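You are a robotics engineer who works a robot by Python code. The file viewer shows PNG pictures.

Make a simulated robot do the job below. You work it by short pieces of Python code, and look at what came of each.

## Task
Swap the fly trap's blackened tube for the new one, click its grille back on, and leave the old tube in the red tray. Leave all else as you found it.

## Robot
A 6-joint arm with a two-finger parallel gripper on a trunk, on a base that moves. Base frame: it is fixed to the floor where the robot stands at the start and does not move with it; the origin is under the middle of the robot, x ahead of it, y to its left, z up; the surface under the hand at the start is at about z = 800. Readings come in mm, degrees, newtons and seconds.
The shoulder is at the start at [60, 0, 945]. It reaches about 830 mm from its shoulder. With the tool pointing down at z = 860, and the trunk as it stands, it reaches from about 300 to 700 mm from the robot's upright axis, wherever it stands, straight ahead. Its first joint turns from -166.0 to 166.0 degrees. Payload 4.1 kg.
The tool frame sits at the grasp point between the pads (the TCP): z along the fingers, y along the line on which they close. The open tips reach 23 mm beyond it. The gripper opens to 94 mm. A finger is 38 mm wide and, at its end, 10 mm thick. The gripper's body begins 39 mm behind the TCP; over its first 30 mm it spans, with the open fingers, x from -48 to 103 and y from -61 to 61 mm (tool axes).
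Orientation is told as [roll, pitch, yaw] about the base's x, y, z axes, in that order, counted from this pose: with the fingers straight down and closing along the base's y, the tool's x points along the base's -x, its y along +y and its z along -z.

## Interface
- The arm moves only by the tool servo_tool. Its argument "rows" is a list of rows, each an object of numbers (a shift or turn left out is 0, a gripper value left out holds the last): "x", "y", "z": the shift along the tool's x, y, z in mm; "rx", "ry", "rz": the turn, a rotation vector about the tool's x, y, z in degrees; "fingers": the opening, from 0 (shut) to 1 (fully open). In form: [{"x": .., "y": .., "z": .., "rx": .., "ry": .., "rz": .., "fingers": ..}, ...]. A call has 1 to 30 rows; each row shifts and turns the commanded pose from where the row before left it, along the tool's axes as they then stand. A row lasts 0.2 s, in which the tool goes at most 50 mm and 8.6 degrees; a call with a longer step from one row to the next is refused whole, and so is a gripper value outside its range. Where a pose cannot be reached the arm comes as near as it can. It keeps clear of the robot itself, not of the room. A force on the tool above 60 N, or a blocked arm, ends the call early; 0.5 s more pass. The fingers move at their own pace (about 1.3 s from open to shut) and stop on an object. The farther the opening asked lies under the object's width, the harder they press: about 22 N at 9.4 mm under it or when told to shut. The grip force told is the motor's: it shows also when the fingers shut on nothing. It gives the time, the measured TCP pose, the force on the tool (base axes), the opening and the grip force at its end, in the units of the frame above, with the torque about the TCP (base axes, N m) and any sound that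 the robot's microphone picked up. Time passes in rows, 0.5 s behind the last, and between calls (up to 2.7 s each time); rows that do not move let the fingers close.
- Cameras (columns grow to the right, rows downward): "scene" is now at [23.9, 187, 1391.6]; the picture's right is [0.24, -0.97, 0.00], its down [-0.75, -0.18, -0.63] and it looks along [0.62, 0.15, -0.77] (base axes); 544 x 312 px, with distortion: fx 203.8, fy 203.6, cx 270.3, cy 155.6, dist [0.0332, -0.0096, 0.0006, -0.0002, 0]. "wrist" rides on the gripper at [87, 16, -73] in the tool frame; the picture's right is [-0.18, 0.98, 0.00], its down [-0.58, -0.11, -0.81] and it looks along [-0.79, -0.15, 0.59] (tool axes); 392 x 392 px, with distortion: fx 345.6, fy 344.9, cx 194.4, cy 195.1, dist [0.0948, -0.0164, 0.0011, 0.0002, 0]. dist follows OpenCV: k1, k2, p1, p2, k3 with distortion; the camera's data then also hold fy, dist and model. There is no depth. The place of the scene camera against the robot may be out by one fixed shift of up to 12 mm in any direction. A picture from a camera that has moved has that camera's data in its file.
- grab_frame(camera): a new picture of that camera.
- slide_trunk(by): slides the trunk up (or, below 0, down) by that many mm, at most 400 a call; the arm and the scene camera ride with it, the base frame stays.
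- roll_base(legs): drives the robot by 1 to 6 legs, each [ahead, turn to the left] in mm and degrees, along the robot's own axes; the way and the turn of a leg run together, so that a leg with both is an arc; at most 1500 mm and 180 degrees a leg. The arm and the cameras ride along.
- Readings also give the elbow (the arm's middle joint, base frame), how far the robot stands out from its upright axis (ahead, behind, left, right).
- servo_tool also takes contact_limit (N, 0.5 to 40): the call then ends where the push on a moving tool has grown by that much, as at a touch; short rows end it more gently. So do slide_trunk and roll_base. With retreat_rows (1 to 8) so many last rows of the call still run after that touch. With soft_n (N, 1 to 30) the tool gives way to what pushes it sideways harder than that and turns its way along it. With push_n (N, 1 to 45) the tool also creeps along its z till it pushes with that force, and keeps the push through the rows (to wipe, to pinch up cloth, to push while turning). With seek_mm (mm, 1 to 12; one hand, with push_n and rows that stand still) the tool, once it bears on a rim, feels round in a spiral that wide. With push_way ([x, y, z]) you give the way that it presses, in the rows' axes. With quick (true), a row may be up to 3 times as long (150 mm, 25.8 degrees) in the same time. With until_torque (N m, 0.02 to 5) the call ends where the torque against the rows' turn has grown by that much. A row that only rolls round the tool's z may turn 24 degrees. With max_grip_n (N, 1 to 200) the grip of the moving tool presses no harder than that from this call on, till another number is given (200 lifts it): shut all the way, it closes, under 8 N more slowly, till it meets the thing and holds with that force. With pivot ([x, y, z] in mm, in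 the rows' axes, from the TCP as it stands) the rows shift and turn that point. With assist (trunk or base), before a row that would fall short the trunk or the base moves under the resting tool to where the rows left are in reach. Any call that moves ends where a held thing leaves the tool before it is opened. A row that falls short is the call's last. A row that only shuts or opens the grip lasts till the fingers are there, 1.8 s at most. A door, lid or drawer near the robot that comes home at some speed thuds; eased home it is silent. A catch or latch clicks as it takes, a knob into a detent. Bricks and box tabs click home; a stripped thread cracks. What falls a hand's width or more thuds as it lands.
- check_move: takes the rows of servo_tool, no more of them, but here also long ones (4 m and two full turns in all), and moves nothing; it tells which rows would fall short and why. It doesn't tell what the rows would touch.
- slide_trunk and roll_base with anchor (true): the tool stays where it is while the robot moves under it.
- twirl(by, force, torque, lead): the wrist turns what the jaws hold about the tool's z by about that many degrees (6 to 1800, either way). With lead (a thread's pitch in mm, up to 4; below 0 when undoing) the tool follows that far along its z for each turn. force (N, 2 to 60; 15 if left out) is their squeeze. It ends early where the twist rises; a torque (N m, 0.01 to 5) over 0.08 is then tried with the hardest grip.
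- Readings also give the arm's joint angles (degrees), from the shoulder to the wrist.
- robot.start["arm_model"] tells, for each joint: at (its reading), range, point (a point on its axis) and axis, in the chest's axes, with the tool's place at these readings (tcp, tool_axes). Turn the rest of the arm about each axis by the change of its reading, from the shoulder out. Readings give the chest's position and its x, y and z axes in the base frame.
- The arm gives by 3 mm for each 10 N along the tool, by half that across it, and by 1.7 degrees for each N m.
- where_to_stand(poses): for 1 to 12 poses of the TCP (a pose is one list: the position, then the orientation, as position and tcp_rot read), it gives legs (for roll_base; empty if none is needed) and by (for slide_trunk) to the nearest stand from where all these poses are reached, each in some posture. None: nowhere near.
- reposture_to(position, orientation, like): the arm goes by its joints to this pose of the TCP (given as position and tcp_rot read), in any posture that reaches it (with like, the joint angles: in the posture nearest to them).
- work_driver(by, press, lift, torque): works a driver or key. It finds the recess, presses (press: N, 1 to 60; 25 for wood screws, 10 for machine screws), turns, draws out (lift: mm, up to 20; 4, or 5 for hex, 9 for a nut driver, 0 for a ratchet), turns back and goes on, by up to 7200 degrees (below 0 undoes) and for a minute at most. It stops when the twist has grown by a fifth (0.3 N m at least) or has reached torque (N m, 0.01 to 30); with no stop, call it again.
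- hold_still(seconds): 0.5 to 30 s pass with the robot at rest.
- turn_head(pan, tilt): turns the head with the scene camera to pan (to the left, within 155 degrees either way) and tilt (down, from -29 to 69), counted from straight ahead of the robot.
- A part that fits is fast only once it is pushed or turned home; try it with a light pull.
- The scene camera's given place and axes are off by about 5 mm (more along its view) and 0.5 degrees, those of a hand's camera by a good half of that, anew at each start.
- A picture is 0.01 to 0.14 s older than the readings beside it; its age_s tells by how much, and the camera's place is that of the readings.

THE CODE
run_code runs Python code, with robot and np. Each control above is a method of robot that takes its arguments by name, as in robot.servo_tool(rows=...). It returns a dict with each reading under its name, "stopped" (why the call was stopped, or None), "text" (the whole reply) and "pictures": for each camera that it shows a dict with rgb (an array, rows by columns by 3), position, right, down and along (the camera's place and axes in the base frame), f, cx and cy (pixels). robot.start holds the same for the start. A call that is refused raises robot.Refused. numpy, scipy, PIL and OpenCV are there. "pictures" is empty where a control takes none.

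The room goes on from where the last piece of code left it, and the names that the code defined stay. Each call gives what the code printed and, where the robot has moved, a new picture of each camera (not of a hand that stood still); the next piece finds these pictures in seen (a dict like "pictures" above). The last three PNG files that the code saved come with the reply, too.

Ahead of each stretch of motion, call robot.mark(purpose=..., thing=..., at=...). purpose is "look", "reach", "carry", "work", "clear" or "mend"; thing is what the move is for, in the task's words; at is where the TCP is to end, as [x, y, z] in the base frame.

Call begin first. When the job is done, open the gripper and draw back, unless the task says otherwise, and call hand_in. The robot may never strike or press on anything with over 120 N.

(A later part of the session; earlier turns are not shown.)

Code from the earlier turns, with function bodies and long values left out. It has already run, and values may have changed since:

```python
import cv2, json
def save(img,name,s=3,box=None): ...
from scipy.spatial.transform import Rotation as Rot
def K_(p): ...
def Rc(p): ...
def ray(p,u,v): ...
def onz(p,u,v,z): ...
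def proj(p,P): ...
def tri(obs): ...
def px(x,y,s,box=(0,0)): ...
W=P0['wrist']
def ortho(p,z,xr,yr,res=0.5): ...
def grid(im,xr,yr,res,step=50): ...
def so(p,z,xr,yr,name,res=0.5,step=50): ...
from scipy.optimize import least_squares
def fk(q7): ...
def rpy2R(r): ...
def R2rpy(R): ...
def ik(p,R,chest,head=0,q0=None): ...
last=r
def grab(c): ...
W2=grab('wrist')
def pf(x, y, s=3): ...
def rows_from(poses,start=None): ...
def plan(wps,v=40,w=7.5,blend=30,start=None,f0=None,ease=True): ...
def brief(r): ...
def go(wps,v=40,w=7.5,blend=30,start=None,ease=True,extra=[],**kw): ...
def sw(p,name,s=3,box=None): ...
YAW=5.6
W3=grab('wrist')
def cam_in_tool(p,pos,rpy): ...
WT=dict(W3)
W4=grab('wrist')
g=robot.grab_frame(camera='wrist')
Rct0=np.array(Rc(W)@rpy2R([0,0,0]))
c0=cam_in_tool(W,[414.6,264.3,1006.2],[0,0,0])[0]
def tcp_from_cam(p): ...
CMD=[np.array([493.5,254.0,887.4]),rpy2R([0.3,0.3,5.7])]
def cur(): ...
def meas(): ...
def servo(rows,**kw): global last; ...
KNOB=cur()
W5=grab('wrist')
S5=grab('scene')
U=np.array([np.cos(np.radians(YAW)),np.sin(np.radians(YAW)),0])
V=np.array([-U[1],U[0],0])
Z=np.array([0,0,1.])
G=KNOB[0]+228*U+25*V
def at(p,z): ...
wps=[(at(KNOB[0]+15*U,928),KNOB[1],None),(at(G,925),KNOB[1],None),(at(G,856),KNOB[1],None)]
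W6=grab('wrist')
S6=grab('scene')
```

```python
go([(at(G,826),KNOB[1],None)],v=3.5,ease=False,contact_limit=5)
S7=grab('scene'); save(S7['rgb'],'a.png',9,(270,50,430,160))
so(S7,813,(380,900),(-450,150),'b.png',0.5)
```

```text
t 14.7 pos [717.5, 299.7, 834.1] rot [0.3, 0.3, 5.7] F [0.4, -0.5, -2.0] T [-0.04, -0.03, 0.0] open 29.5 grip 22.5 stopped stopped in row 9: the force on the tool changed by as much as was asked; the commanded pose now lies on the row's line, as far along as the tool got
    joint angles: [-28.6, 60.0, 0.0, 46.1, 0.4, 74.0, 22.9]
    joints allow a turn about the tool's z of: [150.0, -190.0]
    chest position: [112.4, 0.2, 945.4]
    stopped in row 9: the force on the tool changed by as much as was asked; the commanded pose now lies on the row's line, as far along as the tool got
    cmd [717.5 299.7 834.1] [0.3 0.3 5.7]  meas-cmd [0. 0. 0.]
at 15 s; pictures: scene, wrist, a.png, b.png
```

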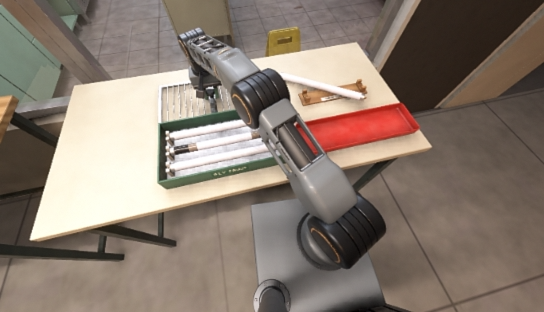

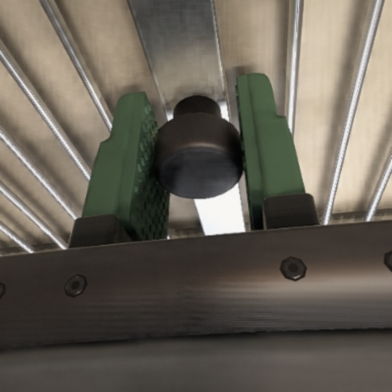

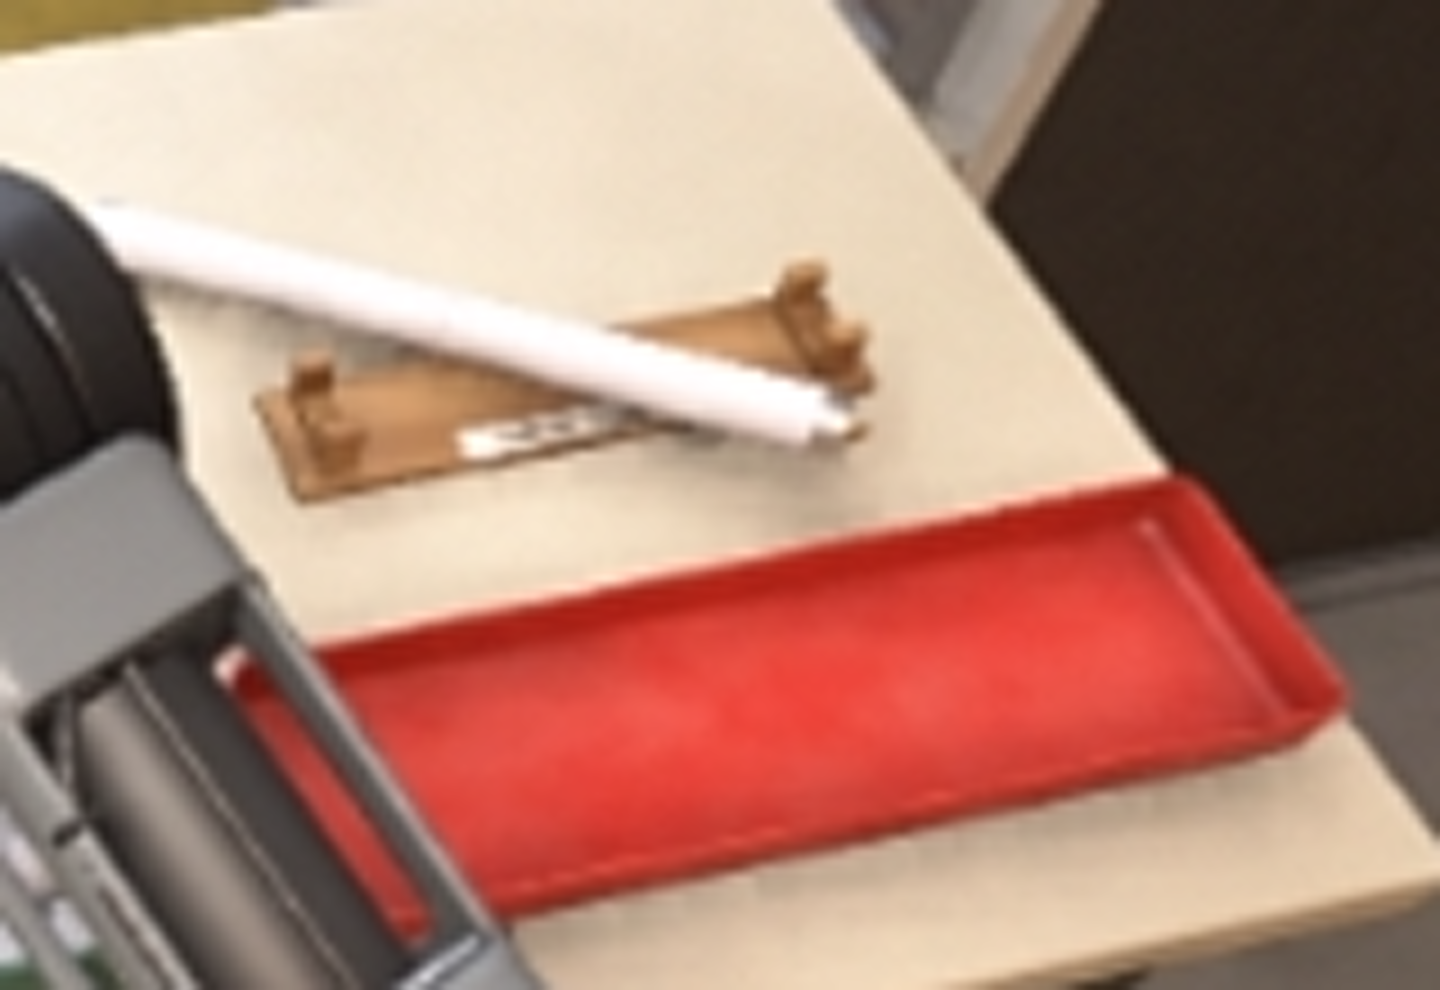

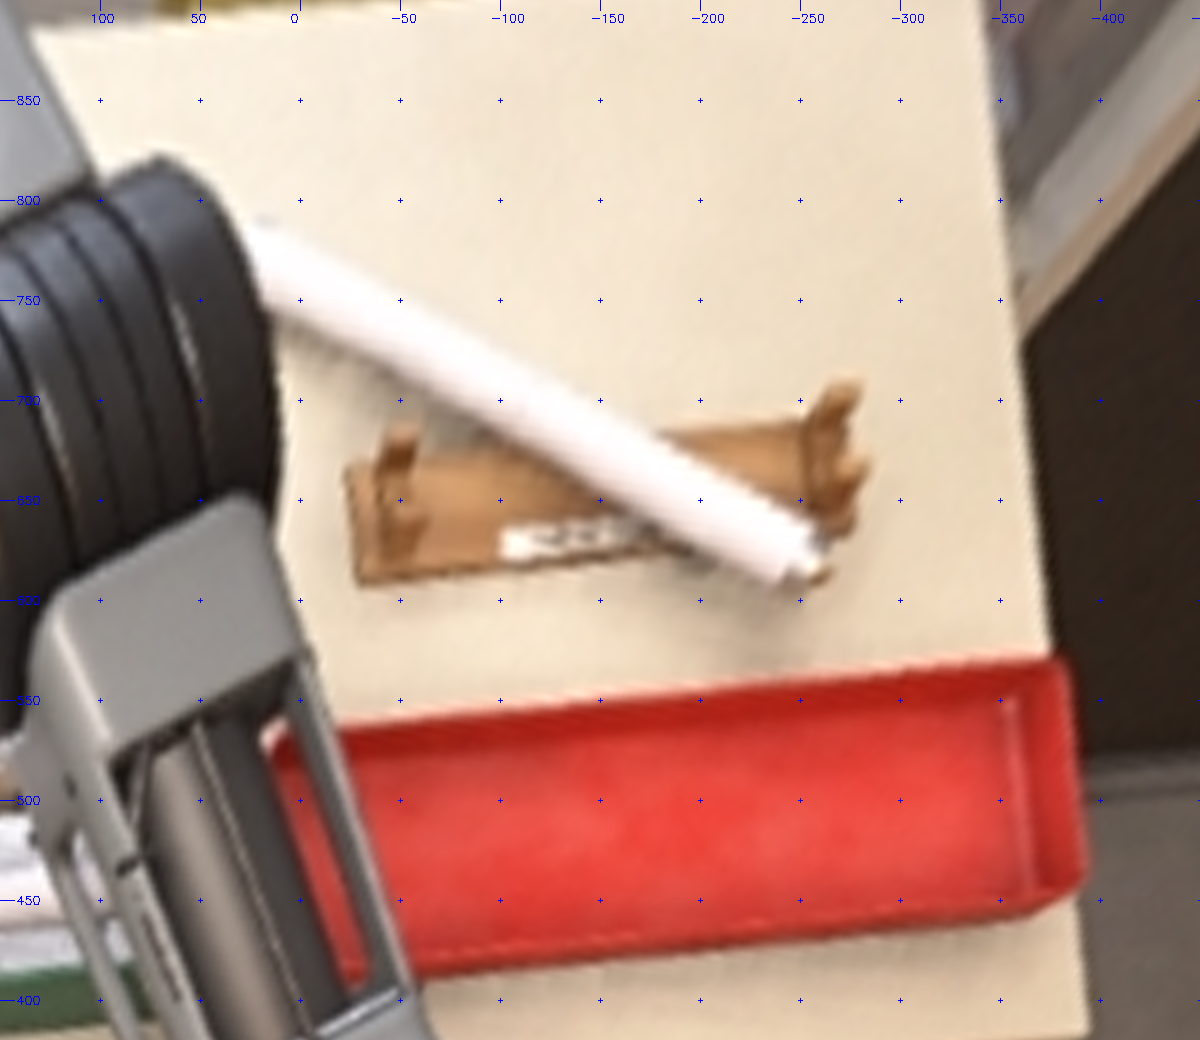

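```python
CMD[0]=np.array([718.0,301.1,834.1]); GR=cur(); GRm=meas()
CH=[112.4,0.2,945.4]
def tilt(th,yaw):  # th>0: hand leans away from the robot (+U), about the tube axis V
    Vv=np.array([-np.sin(np.radians(YAW)),np.cos(np.radians(YAW)),0])
    return Rot.from_rotvec(Vv*np.radians(th)).as_matrix()@rpy2R([0,0,yaw])
for yaw in (YAW+90,YAW-90):
    for th in (-35,0,35):
        R=tilt(th,yaw);print(yaw,th,*ik(np.array([492,254,828])-13*R[:,2],R,CH))
# finger profile in the tool frame
def on_plane(p,u,v,n,d0):
    o,d=ray(p,u,v);n=np.array(n,float);return o+d*(d0-o@n)/(d@n)
for pt in [(868,877),(925,877),(948,858),(985,750),(1020,727),(1092,507),(1120,497),(1145,420),(319,968),(240,980),(212,965),(175,858),(145,852),(48,617),(18,607)]:
    print(pt,on_plane(WT,*pf(*pt),[1,0,0],17.5))
```

```text
95.6 -35 [-49.   12.4   0.  133.3 -73.4  24.3  19.7] 0.0
95.6 0 [-38.5  19.9   0.  114.   -0.   46.1 -57.1] 0.0
95.6 35 [-31.7  37.7   0.   91.6  14.7  83.  -69.9] 0.0
-84.4 -35 [-46.   11.4   0.  130.1 -49.7  23.  172. ] 25.3
-84.4 0 [-38.5  19.9   0.  114.   -0.   46.1 122.9] 0.0
-84.4 35 [-31.7  37.7   0.   91.6  14.7  83.  110.1] 0.0
(868, 877) [ 17.5 -29.2  20.9]
(925, 877) [ 17.5 -36.3  22.4]
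(948, 858) [ 17.5 -38.5  19.6]
(985, 750) [ 17.5 -39.    2.6]
(1020, 727) [ 17.5 -42.1  -0.1]
(1092, 507) [ 17.5 -41.8 -26.5]
(1120, 497) [ 17.5 -44.2 -27.3]
(1145, 420) [ 17.5 -43.9 -34.7]
(319, 968) [17.5 31.2 21.2]
(240, 980) [17.5 38.9 20.9]
(212, 965) [17.5 41.  17.7]
(175, 858) [17.5 41.   1.4]
(145, 852) [17.5 43.2  0.1]
(48, 617) [ 17.5  43.7 -26.8]
(18, 607) [ 17.5  45.3 -27.9]
at 15 s; pictures: none, as the robot has not moved
```

```python
robot.mark(purpose="clear",thing="grille",at=at(G,880).tolist())
servo([dict(fingers=44/94)])
W8=grab('wrist')
C=np.array([492.,254,0])
robot.mark(purpose="reach",thing="blackened tube",at=at(C+50*V,908).tolist())
go([(at(G,895),KNOB[1],44),(at(C+50*V+50*U,918),[0,0,YAW+78],50),(at(C+50*V,908),[0,0,YAW+90],50)],v=38,w=8,blend=25)
W9=grab('wrist');S9=grab('scene'); sw(W9,'a.png'); save(S9['rgb'],'b.png',7,(130,50,330,200))
```

```text
t 15.5 pos [717.6, 299.9, 834.1] rot [0.3, 0.3, 5.7] F [0.5, 0.2, 0.0] T [0.04, -0.02, 0.02] open 44.4 grip 0.0 stopped None
    mean force: [0.33, 0.0, -0.57]
    joint angles: [-28.6, 60.1, 0.0, 45.9, 0.4, 74.0, 22.9]
    joints allow a turn about the tool's z of: [150.0, -190.0]
    chest position: [112.3, 0.2, 945.4]
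    cmd [718.  301.1 834.1] [0.3 0.3 5.7]  meas-cmd [-0.4 -1.2  0. ]
t 18.8 pos [485.9, 303.4, 907.8] rot [-0.5, 0.0, 95.5] F [0.5, 0.2, -0.2] T [-0.01, 0.01, 0.02] open 50.3 grip 0.0 stopped None
    joint angles: [-44.1, 17.8, 0.0, 104.1, -0.3, 57.8, -51.3]
    joints allow a turn about the tool's z of: [220.0, -120.0]
    chest position: [112.4, 0.2, 945.4]
    cmd [487.1 303.8 908. ] [ 0.   0.  95.6]  meas-cmd [-1.2 -0.4 -0.2]
at 19 s; pictures: scene, wrist, a.png, b.png
```

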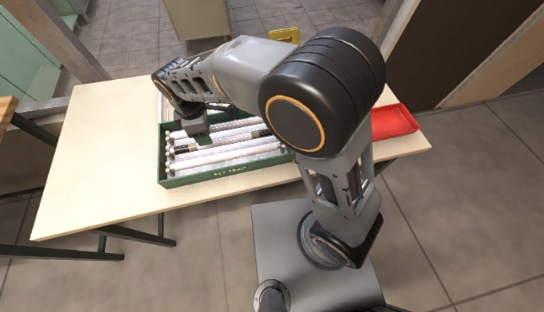

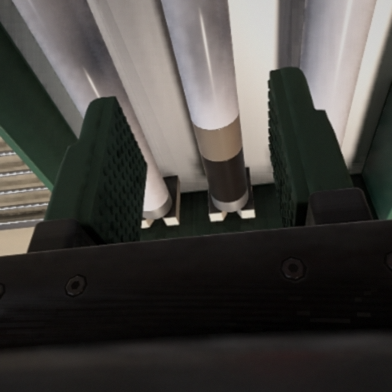

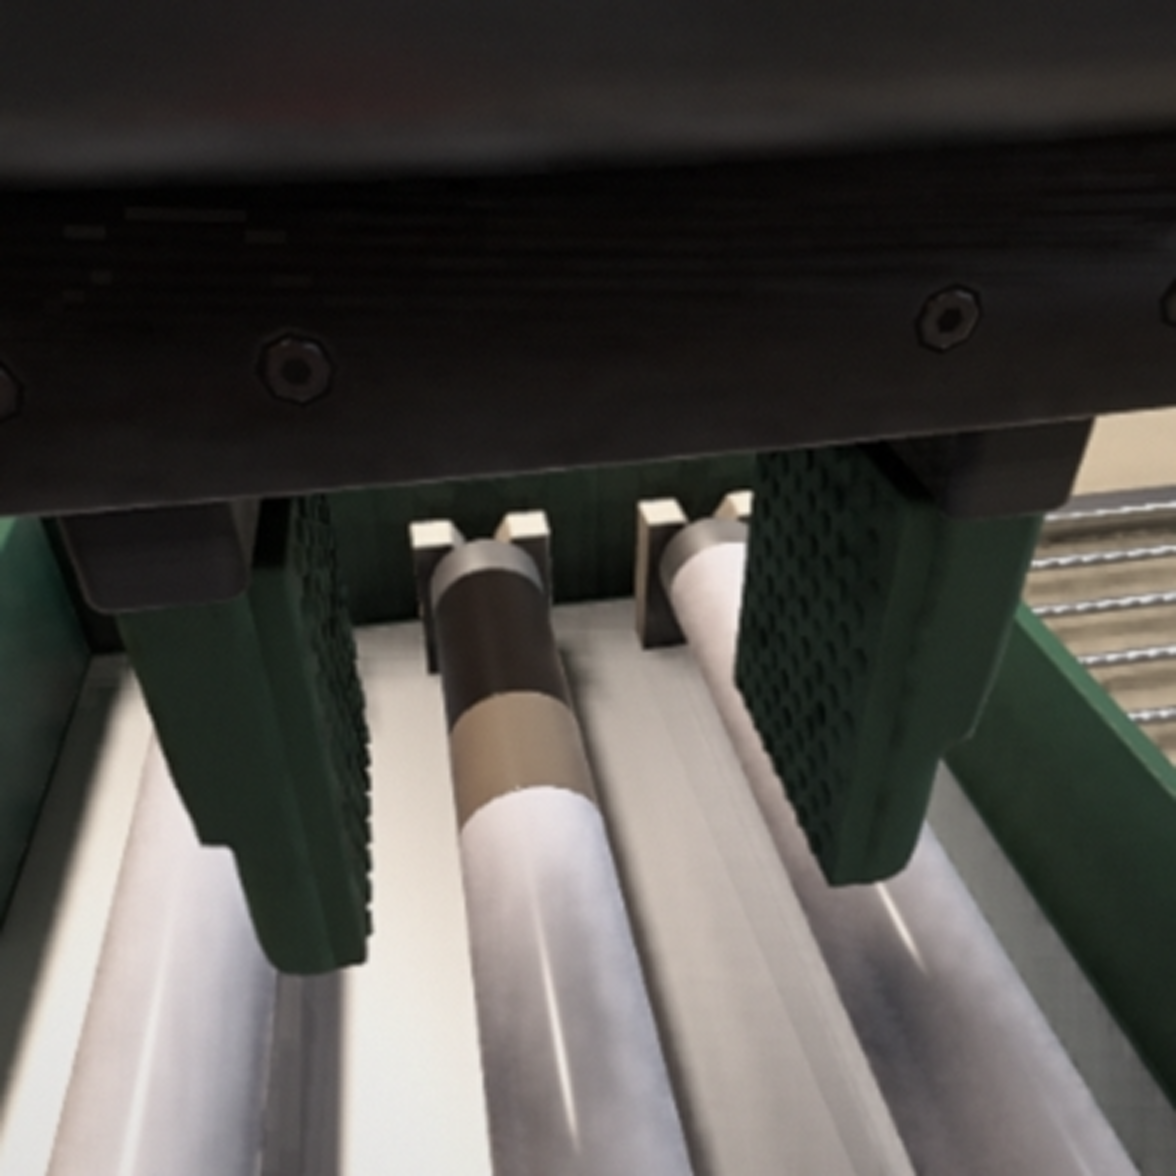

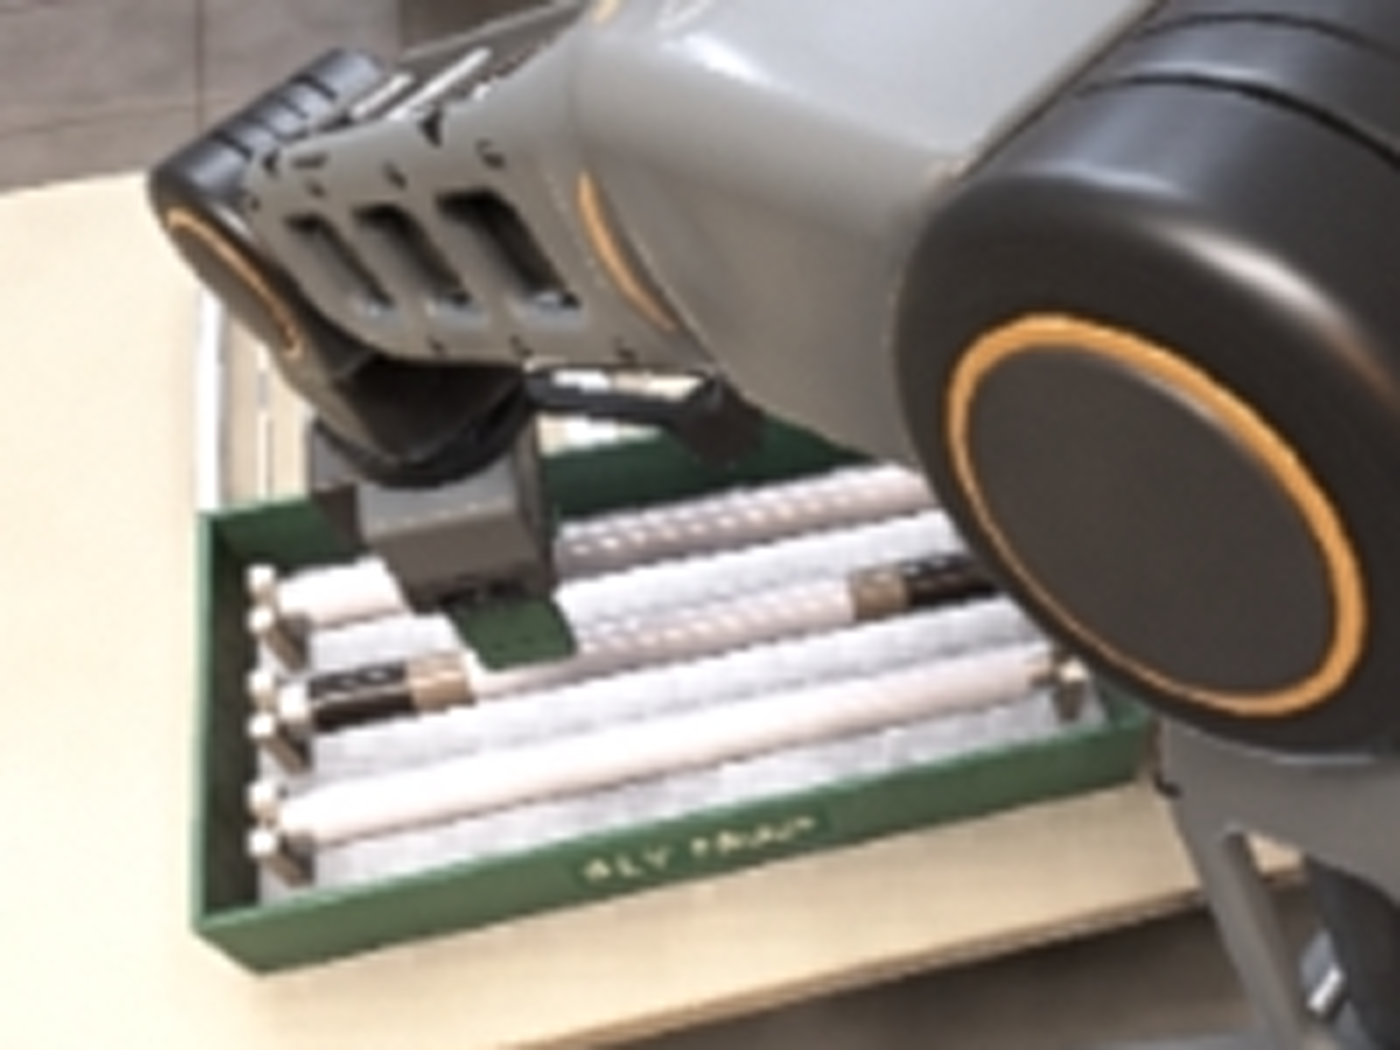

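```python
def avg(c,n=6):
    ps=[grab(c) for i in range(n)];p=dict(ps[-1]);p['rgb']=np.mean([q['rgb'] for q in ps],0).round().astype('u1');return p
def gam(im,g=0.6): return (255*(im/255.)**g).astype('u1')
W9=avg('wrist')
save(gam(np.ascontiguousarray(W9['rgb'][::-1,::-1])),'a.png',10,(125,150,265,240))
def uvz(P): P=np.array(P)-C; return np.stack([P@U,P@V,P@Z],-1)
def xyz(u,v,z): return C+u*U+v*V+z*Z
# edge points of the middle tube (flipped, 3x) in W9
E9=[(489,1150),(474,1000),(459,830),(449,735),(437,620),(688,1160),(643,975),(601,815),(574,712),(550,610)]
E3=[]
def cyl_res(x,obs):
    u0,z0,a,b,r=x;A=xyz(u0,0,z0);D=V+a*U+b*Z;D/=np.linalg.norm(D);res=[]
    for p,u,v in obs:
        o,d=ray(p,u,v);n=np.cross(d,D);n/=np.linalg.norm(n);res.append(abs((A-o)@n)-r)
    return np.array(res)
obs=[(W9,*pf(*e)) for e in E9]
obsW=[(W,*px(*e,3)) for e in [(625,152),(930,66),(1050,30),(640,240),(945,176),(1062,146),(290,245),(515,183),(320,335),(540,268)]]
obs3=[(W3,*pf(*e)) for e in [(700,955),(1050,896),(735,1122),(1120,1057),(500,987),(230,1024),(520,1158)]]
for ob in (obs+obsW,obs+obs3,obs+obsW+obs3):
    s=least_squares(lambda x:cyl_res(x,ob),[0,830,0,0,13]);print(np.round(s.x,4).tolist(),s.fun)
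for z in (844,848,852):
    print(z,[uvz(onz(W9,*pf(*e),z)) for e in [(411,524),(414,547),(449,521),(451,543),(508,513),(545,511),(548,532),(512,535),(640,503),(675,499)]])
print('floor',[uvz(onz(W9,*pf(*e),803)) for e in [(428,672),(645,648),(92,655),(630,598)]])
```

```text
[-4.7521, 838.4478, 0.0027, -0.001, 12.1351] [ 0.6  0.6  0.3  0.3  0.2  0.5  0.7  0.4  0.3  0.7 -0.1 -0.2 -0.1 -3.
  0.5  0.7 -1.2 -0.3  1.4 -2.2]
[-5.3238, 844.1309, 0.0032, 0.0054, 11.9163] [ 0.3  0.3  0.   0.  -0.   0.2  0.4  0.1 -0.1  0.2 -0.8  0.4  0.1 -0.2
 -0.8  0.5 -0.5]
[-4.2207, 839.293, -0.0035, 0.0007, 12.1399] [ 0.9  0.8  0.3  0.2 -0.1 -0.1  0.3  0.2  0.2  0.8  0.8  0.3  0.3 -3.8
 -0.1  0.2  0.   0.6  0.2 -3.2  0.5  1.4 -1.1 -0.9  0.8  2.5 -1.9]
844 [array([-20.3, 179.5, 844. ]), array([-20.1, 169.2, 844. ]), array([-11.1, 179.3, 844. ]), array([-11.4, 169.4, 844. ]), array([  3.5, 180.4, 844. ]), array([ 12.7, 179.8, 844. ]), array([ 12. , 170.2, 844. ]), array([  3.2, 170.4, 844. ]), array([ 36.9, 179.3, 844. ]), array([ 46. , 179.6, 844. ])]
848 [array([-20.2, 173.1, 848. ]), array([-20.1, 163.2, 848. ]), array([-11.3, 172.9, 848. ]), array([-11.6, 163.4, 848. ]), array([  2.9, 174. , 848. ]), array([ 11.8, 173.4, 848. ]), array([ 11.1, 164.1, 848. ]), array([  2.6, 164.3, 848. ]), array([ 35.3, 173. , 848. ]), array([ 44.2, 173.3, 848. ])]
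852 [array([-20.2, 166.8, 852. ]), array([-20. , 157.1, 852. ]), array([-11.5, 166.6, 852. ]), array([-11.8, 157.3, 852. ]), array([  2.3, 167.7, 852. ]), array([ 10.9, 167. , 852. ]), array([ 10.2, 158. , 852. ]), array([  2. , 158.2, 852. ]), array([ 33.7, 166.6, 852. ]), array([ 42.3, 166.9, 852. ])]
floor [array([-20.2, 171.7, 803. ]), array([ 37.8, 171.1, 803. ]), array([-105.2,  194.6,  803. ]), array([ 38.8, 193.9, 803. ])]
at 19 s; pictures: a.png
```

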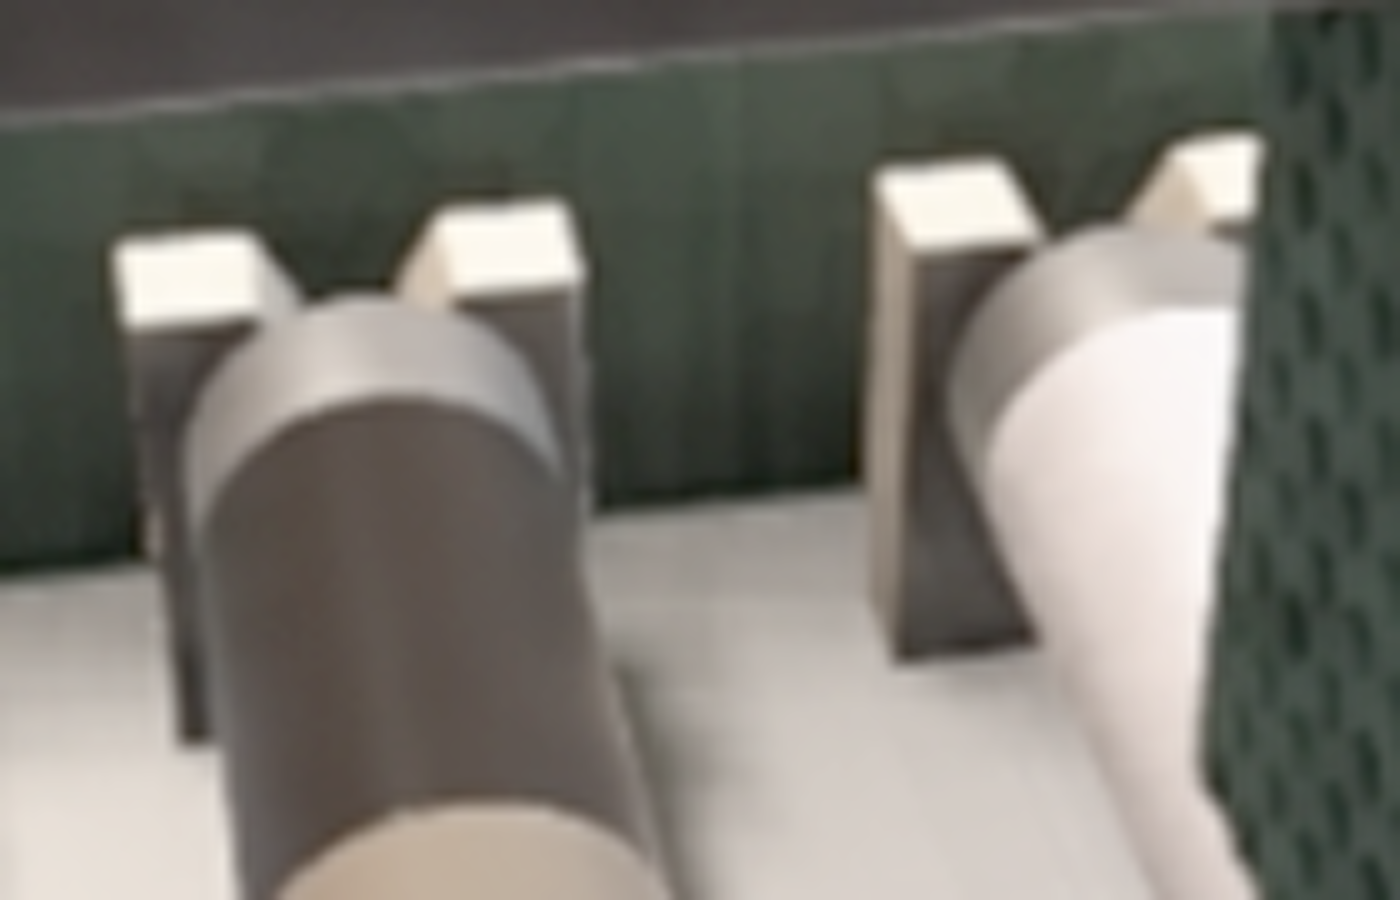

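```python
AX=xyz(-3.5,0,835)
def tp(th,back,ax=None):
    R=tilt(th,YAW+90); return (AX if ax is None else ax)-back*R[:,2],R
robot.mark(purpose="reach",thing="blackened tube",at=tp(-30,13)[0].tolist())
go([(*tp(-30,66),38)],v=25,w=7)
W10=avg('wrist');S10=grab('scene'); sw(W10,'a.png'); save(S10['rgb'],'b.png',7,(130,70,330,220))
```

```text
t 20.8 pos [455.4, 250.0, 892.0] rot [-30.1, -0.1, 95.5] F [-0.4, 0.3, 0.4] T [0.03, -0.01, -0.02] open 42.3 grip 0.1 stopped None
    joint angles: [-51.1, 1.7, 0.0, 133.2, -44.5, 30.7, -8.2]
    joints allow a turn about the tool's z of: [180.0, -160.0]
    chest position: [112.3, 0.1, 945.4]
    cmd [455.7 250.4 892.2] [-30.   -0.   95.6]  meas-cmd [-0.3 -0.4 -0.2]
at 21 s; pictures: scene, wrist, a.png, b.png
```

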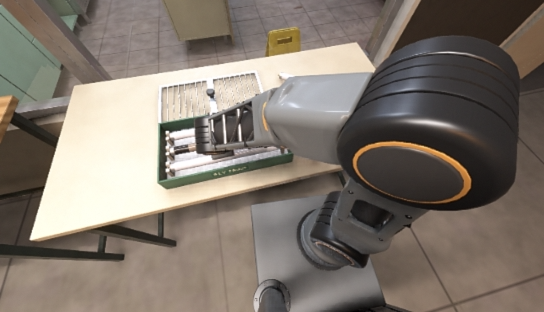

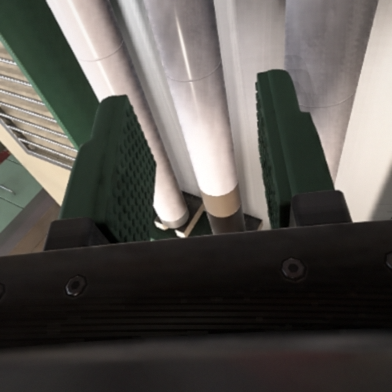

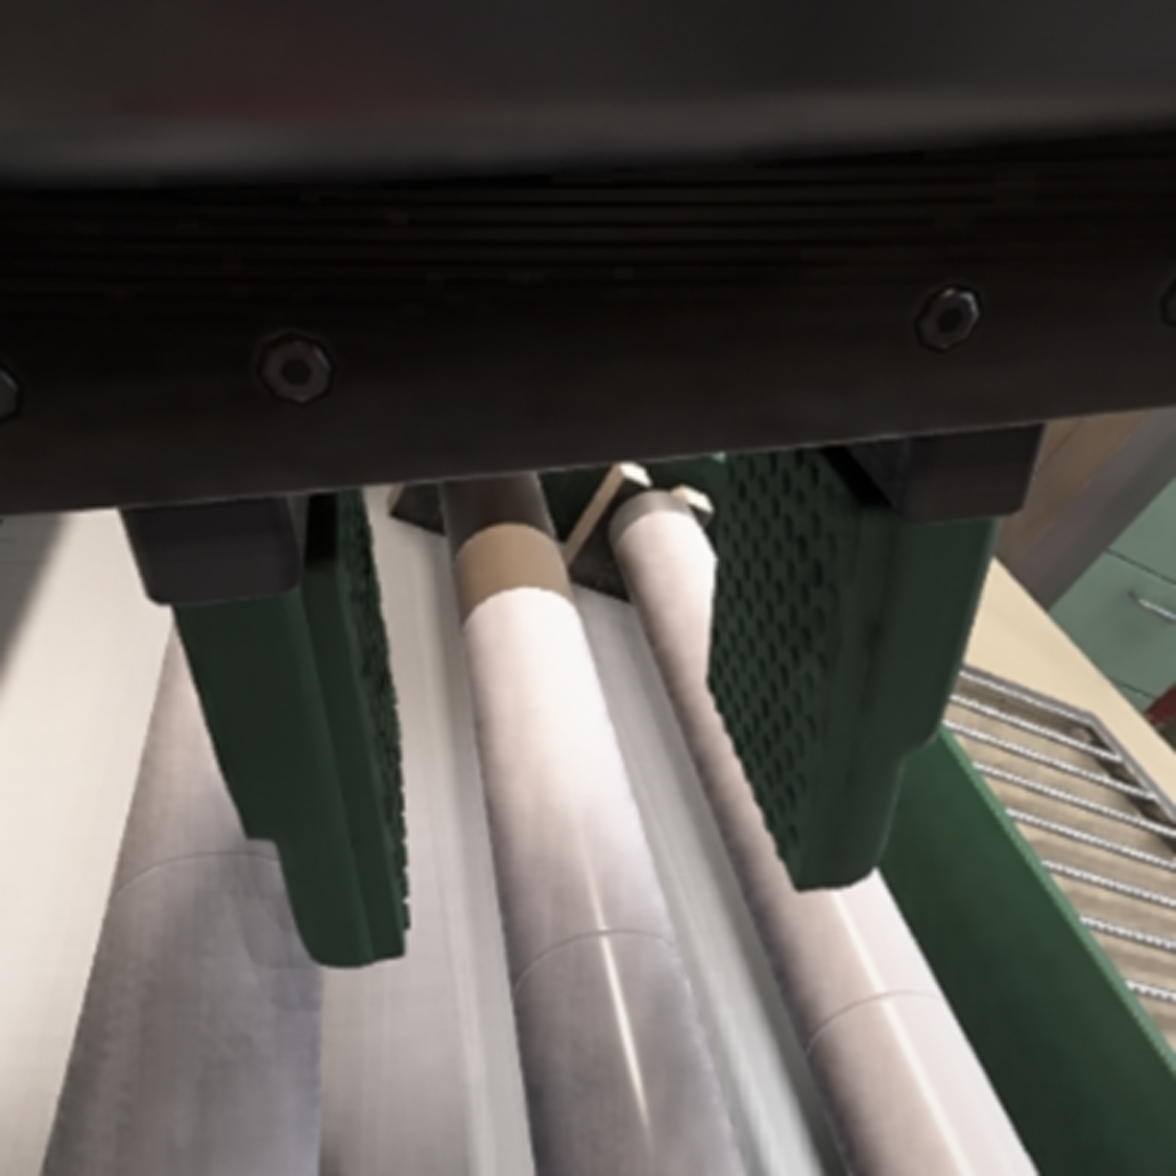

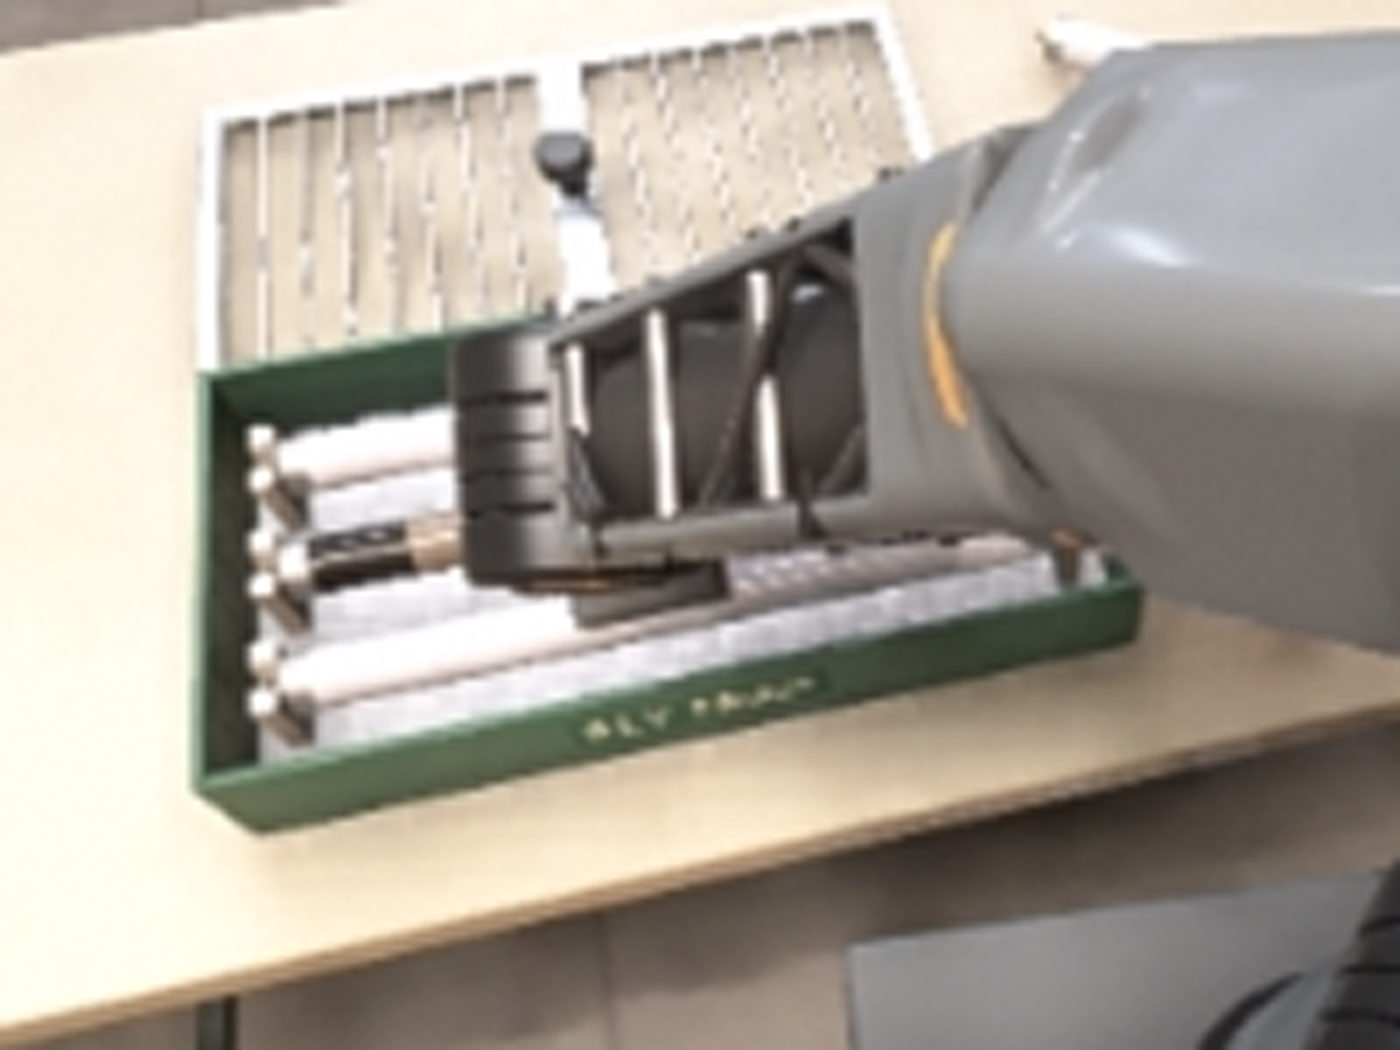

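```python
def refine(p,u,v,half=2.5,dirn=(1,0)):
    im=p['rgb'].astype('f4');ts=np.arange(-half-1,half+1.01,.1);d=np.array(dirn,float);d/=np.linalg.norm(d)
    def samp(uu,vv): return cv2.remap(im,uu[None].astype('f4'),vv[None].astype('f4'),cv2.INTER_CUBIC)[0]
    pr=samp(u+ts*d[0],v+ts*d[1]);g=np.linalg.norm(pr[10:]-pr[:-10],axis=1);tt=ts[5:-5]
    i=np.argmax(g);return u+tt[i]*d[0],v+tt[i]*d[1]
def line_pts(p,a,b,n=14,half=2.0):
    a=np.array(pf(*a));b=np.array(pf(*b));d=b-a;nr=np.array([d[1],-d[0]])
    return [(p,*refine(p,*(a+d*t),half,nr)) for t in np.linspace(0,1,n)]
def corr(p,dy=-0.65):
    q=dict(p);R=Rc(p).T@Rct0;q['position']=p['position']+R@np.array([0,dy,0]);return q
W9c,W10c=corr(W9),corr(W10)
o9=line_pts(W9c,(490,1165),(440,640))+line_pts(W9c,(690,1165),(556,635))
o10=line_pts(W10c,(534,1165),(446,520))+line_pts(W10c,(738,1165),(548,510))
s=least_squares(lambda x:cyl_res(x,o9+o10),[-3,835,0,0,13],loss='soft_l1',f_scale=.2);print(np.round(s.x,4).tolist(),s.fun)
for ob in (o9,o10):
    s2=least_squares(lambda x:cyl_res(np.r_[x,13],ob),[-3,835,0,0],loss='soft_l1',f_scale=.2);print(np.round(s2.x,4).tolist())
def hit_cyl(p,u,v,A,D,r):
    o,d=ray(p,u,v);w=o-A;dp=d-(d@D)*D;wp=w-(w@D)*D
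    a=dp@dp;b=2*dp@wp;c=wp@wp-r*r;t=(-b-np.sqrt(max(b*b-4*a*c,0)))/(2*a);return o+t*d
A=xyz(s.x[0],0,s.x[1]);D=V+s.x[2]*U+s.x[3]*Z
print('seam',uvz(hit_cyl(W10c,*pf(610,931),A,D,s.x[4])),uvz(hit_cyl(W10c,*pf(560,944),A,D,s.x[4])))
print('brown start',uvz(hit_cyl(W10c,*pf(520,588),A,D,s.x[4])),uvz(hit_cyl(W9c,*pf(530,788),A,D,s.x[4])))
print('black start',uvz(hit_cyl(W10c,*pf(510,523),A,D,s.x[4])),uvz(hit_cyl(W9c,*pf(515,690),A,D,s.x[4])))
print('cap start',uvz(hit_cyl(W9c,*pf(490,568),A,D,s.x[4])),'cap end',uvz(hit_cyl(W9c,*pf(487,539),A,D,s.x[4])))
print('tri far holder',uvz(tri([(W9c,*pf(649,526)),(W10c,*pf(624,477))])[0]),uvz(tri([(W9c,*pf(645,648)),(W10c,*pf(571,583))])[0]),uvz(tri([(W9c,*pf(428,672)),(W10c,*pf(391,516))])[0]))
for p in (W9,W10): print(tcp_from_cam(p))
```

```text
[-3.8933, 838.1094, -0.0015, -0.0008, 12.6868] [-0.  -0.   0.   0.   0.   0.  -0.1  0.1  0.2  0.  -0.1 -0.3 -0.2  0.3
 -0.1  0.1 -0.1  0.1 -0.   0.1  0.1  0.1 -0.  -1.2  0.   0.   0.2 -0.1
 -0.   0.1  0.1 -0.   0.  -0.1 -0.   0.   0.  -0.1 -1.6 -1.9  0.2  0.2
  0.   0.1  0.   0.  -0.2 -0.1 -0.   0.1  0.  -0.2  0.1 -0.3  0.   0.1]
[-3.5893, 834.9168, -0.0012, -0.0042]
[-1.8074, 835.4045, -0.0007, -0.0017]
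seam [ -8.9  -1.3 849.8] [-14.4  -1.3 845.2]
brown start [-10.4  81.3 849. ] [ -4.   82.4 850.7]
black start [ -9.4 106.1 849.5] [ -3.3 107.4 850.7]
cap start [ -3.5 148.  850.7] cap end [ -2.9 159.6 850.6]
tri far holder [ 35.7 161.7 848.3] [ 35.6 156.  814.3] [-19.  161.1 811.3]
(array([486.1, 302.8, 908.6]), array([-0.4,  0. , 95.5]))
(array([454.4, 249.6, 892.7]), array([-30.3,  -0.2,  95.6]))
at 21 s; pictures: none, as the robot has not moved
```

```python
_plan=plan
def plan(wps,v=40,w=7.5,blend=30,start=None,f0=None,ease=True):
    # one order to the fingers, in the first row, in place of a ramp
    f=[x[2] for x in wps if x[2] is not None]
    out=_plan([(a,b,None) for a,b,c in wps],v,w,blend,start,f0,ease)
    return [(P,Q,(f[-1]/94 if f and i==0 else None)) for i,(P,Q,_) in enumerate(out)]
AX=xyz(-3.9,-1.3,838)
ZT=13.5
robot.mark(purpose="reach",thing="blackened tube",at=tp(-30,ZT)[0].tolist())
go([(*tp(-30,ZT),37)],v=14)
assert abs(np.array(last['wrist_force'])).max()<3
servo([dict(fingers=0),{},{},{}],max_grip_n=18)
W11=avg('wrist'); sw(W11,'a.png')
```

```text
t 22.4 pos [481.6, 251.4, 848.5] rot [-30.0, 0.3, 95.5] F [0.1, -0.4, 0.3] T [-0.01, 0.0, 0.01] open 37.1 grip 0.1 stopped None
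    joint angles: [-47.8, 10.4, 0.0, 131.7, -54.4, 24.6, -0.1]
    joints allow a turn about the tool's z of: [170.0, -170.0]
    chest position: [112.2, 0.1, 945.3]
    cmd [481.5 251.7 849.7] [-30.    0.   95.6]  meas-cmd [ 0.1 -0.3 -1.2]
t 24.0 pos [481.6, 250.7, 851.9] rot [-30.2, 0.2, 95.3] F [2.9, 1.7, 3.1] T [-0.07, 0.02, 0.0] open 24.9 grip 15.9 stopped None
    mean force: [3.23, 0.46, 2.08]
    joint angles: [-47.7, 10.4, 0.0, 131.5, -54.8, 24.6, 0.2]
    joints allow a turn about the tool's z of: [170.0, -170.0]
    chest position: [112.4, 0.1, 945.4]
    cmd [481.5 251.7 849.7] [-30.    0.   95.6]  meas-cmd [ 0.1 -1.   2.2]
at 24 s; pictures: scene, wrist, a.png
```

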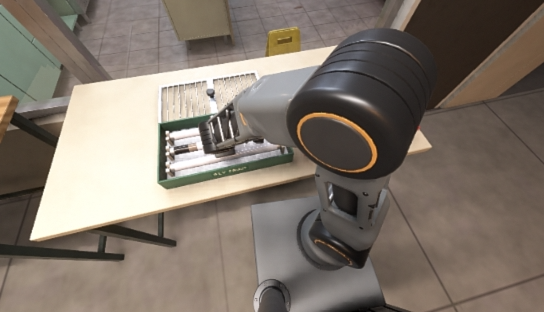

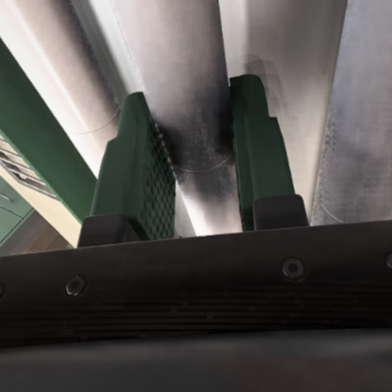

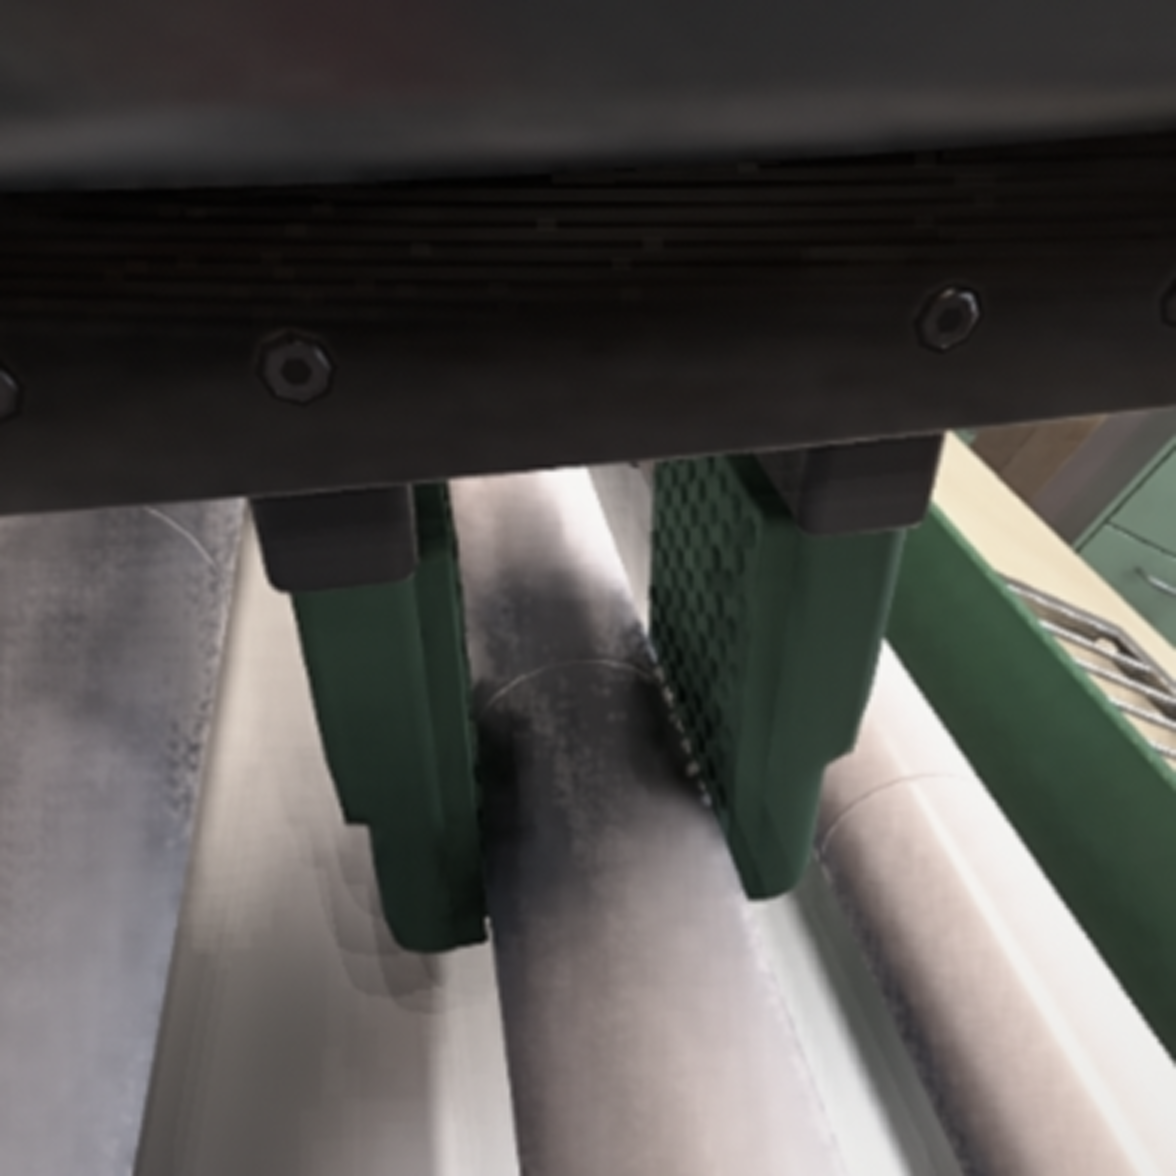

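```python
def toolcam(p,dy=-0.65):
    q=dict(p);q.update(position=c0+[0,dy,0],right=Rct0[0],down=Rct0[1],along=Rct0[2]);return q
def tube_in_tool(obs,r=12.7,x0=[0,13,0,0]):
    def f(x):
        A=np.array([0,x[0],x[1]]);D=np.array([1,x[2],x[3]]);D/=np.linalg.norm(D);res=[]
        for p,u,v in obs:
            o,d=ray(p,u,v);n=np.cross(d,D);n/=np.linalg.norm(n);res.append(abs((A-o)@n)-r)
        return res
    s=least_squares(f,x0,loss='soft_l1',f_scale=.15);return s
T11=toolcam(W11)
ob=line_pts(T11,(522,1168),(494,960),10)+line_pts(T11,(843,1168),(750,915),10)+line_pts(T11,(630,590),(590,475),8)
s=tube_in_tool(ob);print(np.round(s.x,4).tolist(),s.fun)
A=np.array([0,s.x[0],s.x[1]]);D=np.array([1,s.x[2],s.x[3]])
print('seam',hit_cyl(T11,*pf(585,659),A,D,12.7))
print(tcp_from_cam(W11))
R=Rc(W11).T@Rct0;print('axis',uvz(tcp_from_cam(W11)[0]+R@A))
W11c=corr(W11)
o11=[(W11c,u,v) for _,u,v in ob]
s=least_squares(lambda x:cyl_res(x,o9+o10+o11),[-3,835,0,0,13],loss='soft_l1',f_scale=.2);print(np.round(s.x,4).tolist())
```

```text
[0.9886, 15.8663, -0.0008, 0.0076] [-0.   0.  -0.  -0.   0.1  0.1 -0.  -0.1 -0.  -0.   0.   0.1  0.1  0.1
  0.1  0.2 -0.4 -0.7 -0.8 -0.9 -1.   0.1  0.   0.  -0.1 -0.   0.   0.1]
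seam [-1.  -0.4  3.2]
(array([481.5, 250.5, 852. ]), array([-30.2,   0.2,  95.5]))
axis [ -3.7  -2.6 837.8]
[-3.8534, 838.0322, -0.0021, 0.001, 12.677]
at 24 s; pictures: none, as the robot has not moved
```

```python
T=toolcam(W2,0)
for z in (21,23,25):
    print(z,[on_plane(T,*pf(*pt),[0,0,1],z) for pt in [(1006,857),(879,658),(148,1001),(194,752),(868,877),(776,697),(319,968),(832,884),(735,683),(796,888),(708,681)]])
sw(W2,'a.png',9,(270,130,392,300)); sw(W2,'b.png',9,(0,160,100,350))
```

```text
21 [array([ 20.4, -43.4,  21. ]), array([-14.4, -43.7,  21. ]), array([20.9, 47.6, 21. ]), array([-13.3,  47.5,  21. ]), array([ 20.4, -27.3,  21. ]), array([ -9.3, -27.1,  21. ]), array([20.6, 31.6, 21. ]), array([ 20.6, -23.1,  21. ]), array([-13. , -22.5,  21. ]), array([ 20.4, -19.1,  21. ]), array([-14.1, -19.1,  21. ])]
23 [array([ 19. , -44.7,  23. ]), array([-16.6, -45. ,  23. ]), array([19.5, 48.2, 23. ]), array([-15.4,  48.2,  23. ]), array([ 19. , -28.2,  23. ]), array([-11.4, -28. ,  23. ]), array([19.2, 31.9, 23. ]), array([ 19.2, -23.9,  23. ]), array([-15.1, -23.4,  23. ]), array([ 19. , -19.8,  23. ]), array([-16.2, -19.8,  23. ])]
25 [array([ 17.5, -45.9,  25. ]), array([-18.8, -46.2,  25. ]), array([18. , 48.9, 25. ]), array([-17.6,  48.8,  25. ]), array([ 17.5, -29.2,  25. ]), array([-13.4, -28.9,  25. ]), array([17.8, 32.2, 25. ]), array([ 17.7, -24.8,  25. ]), array([-17.3, -24.2,  25. ]), array([ 17.6, -20.6,  25. ]), array([-18.4, -20.6,  25. ])]
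at 24 s; pictures: a.png, b.png
```

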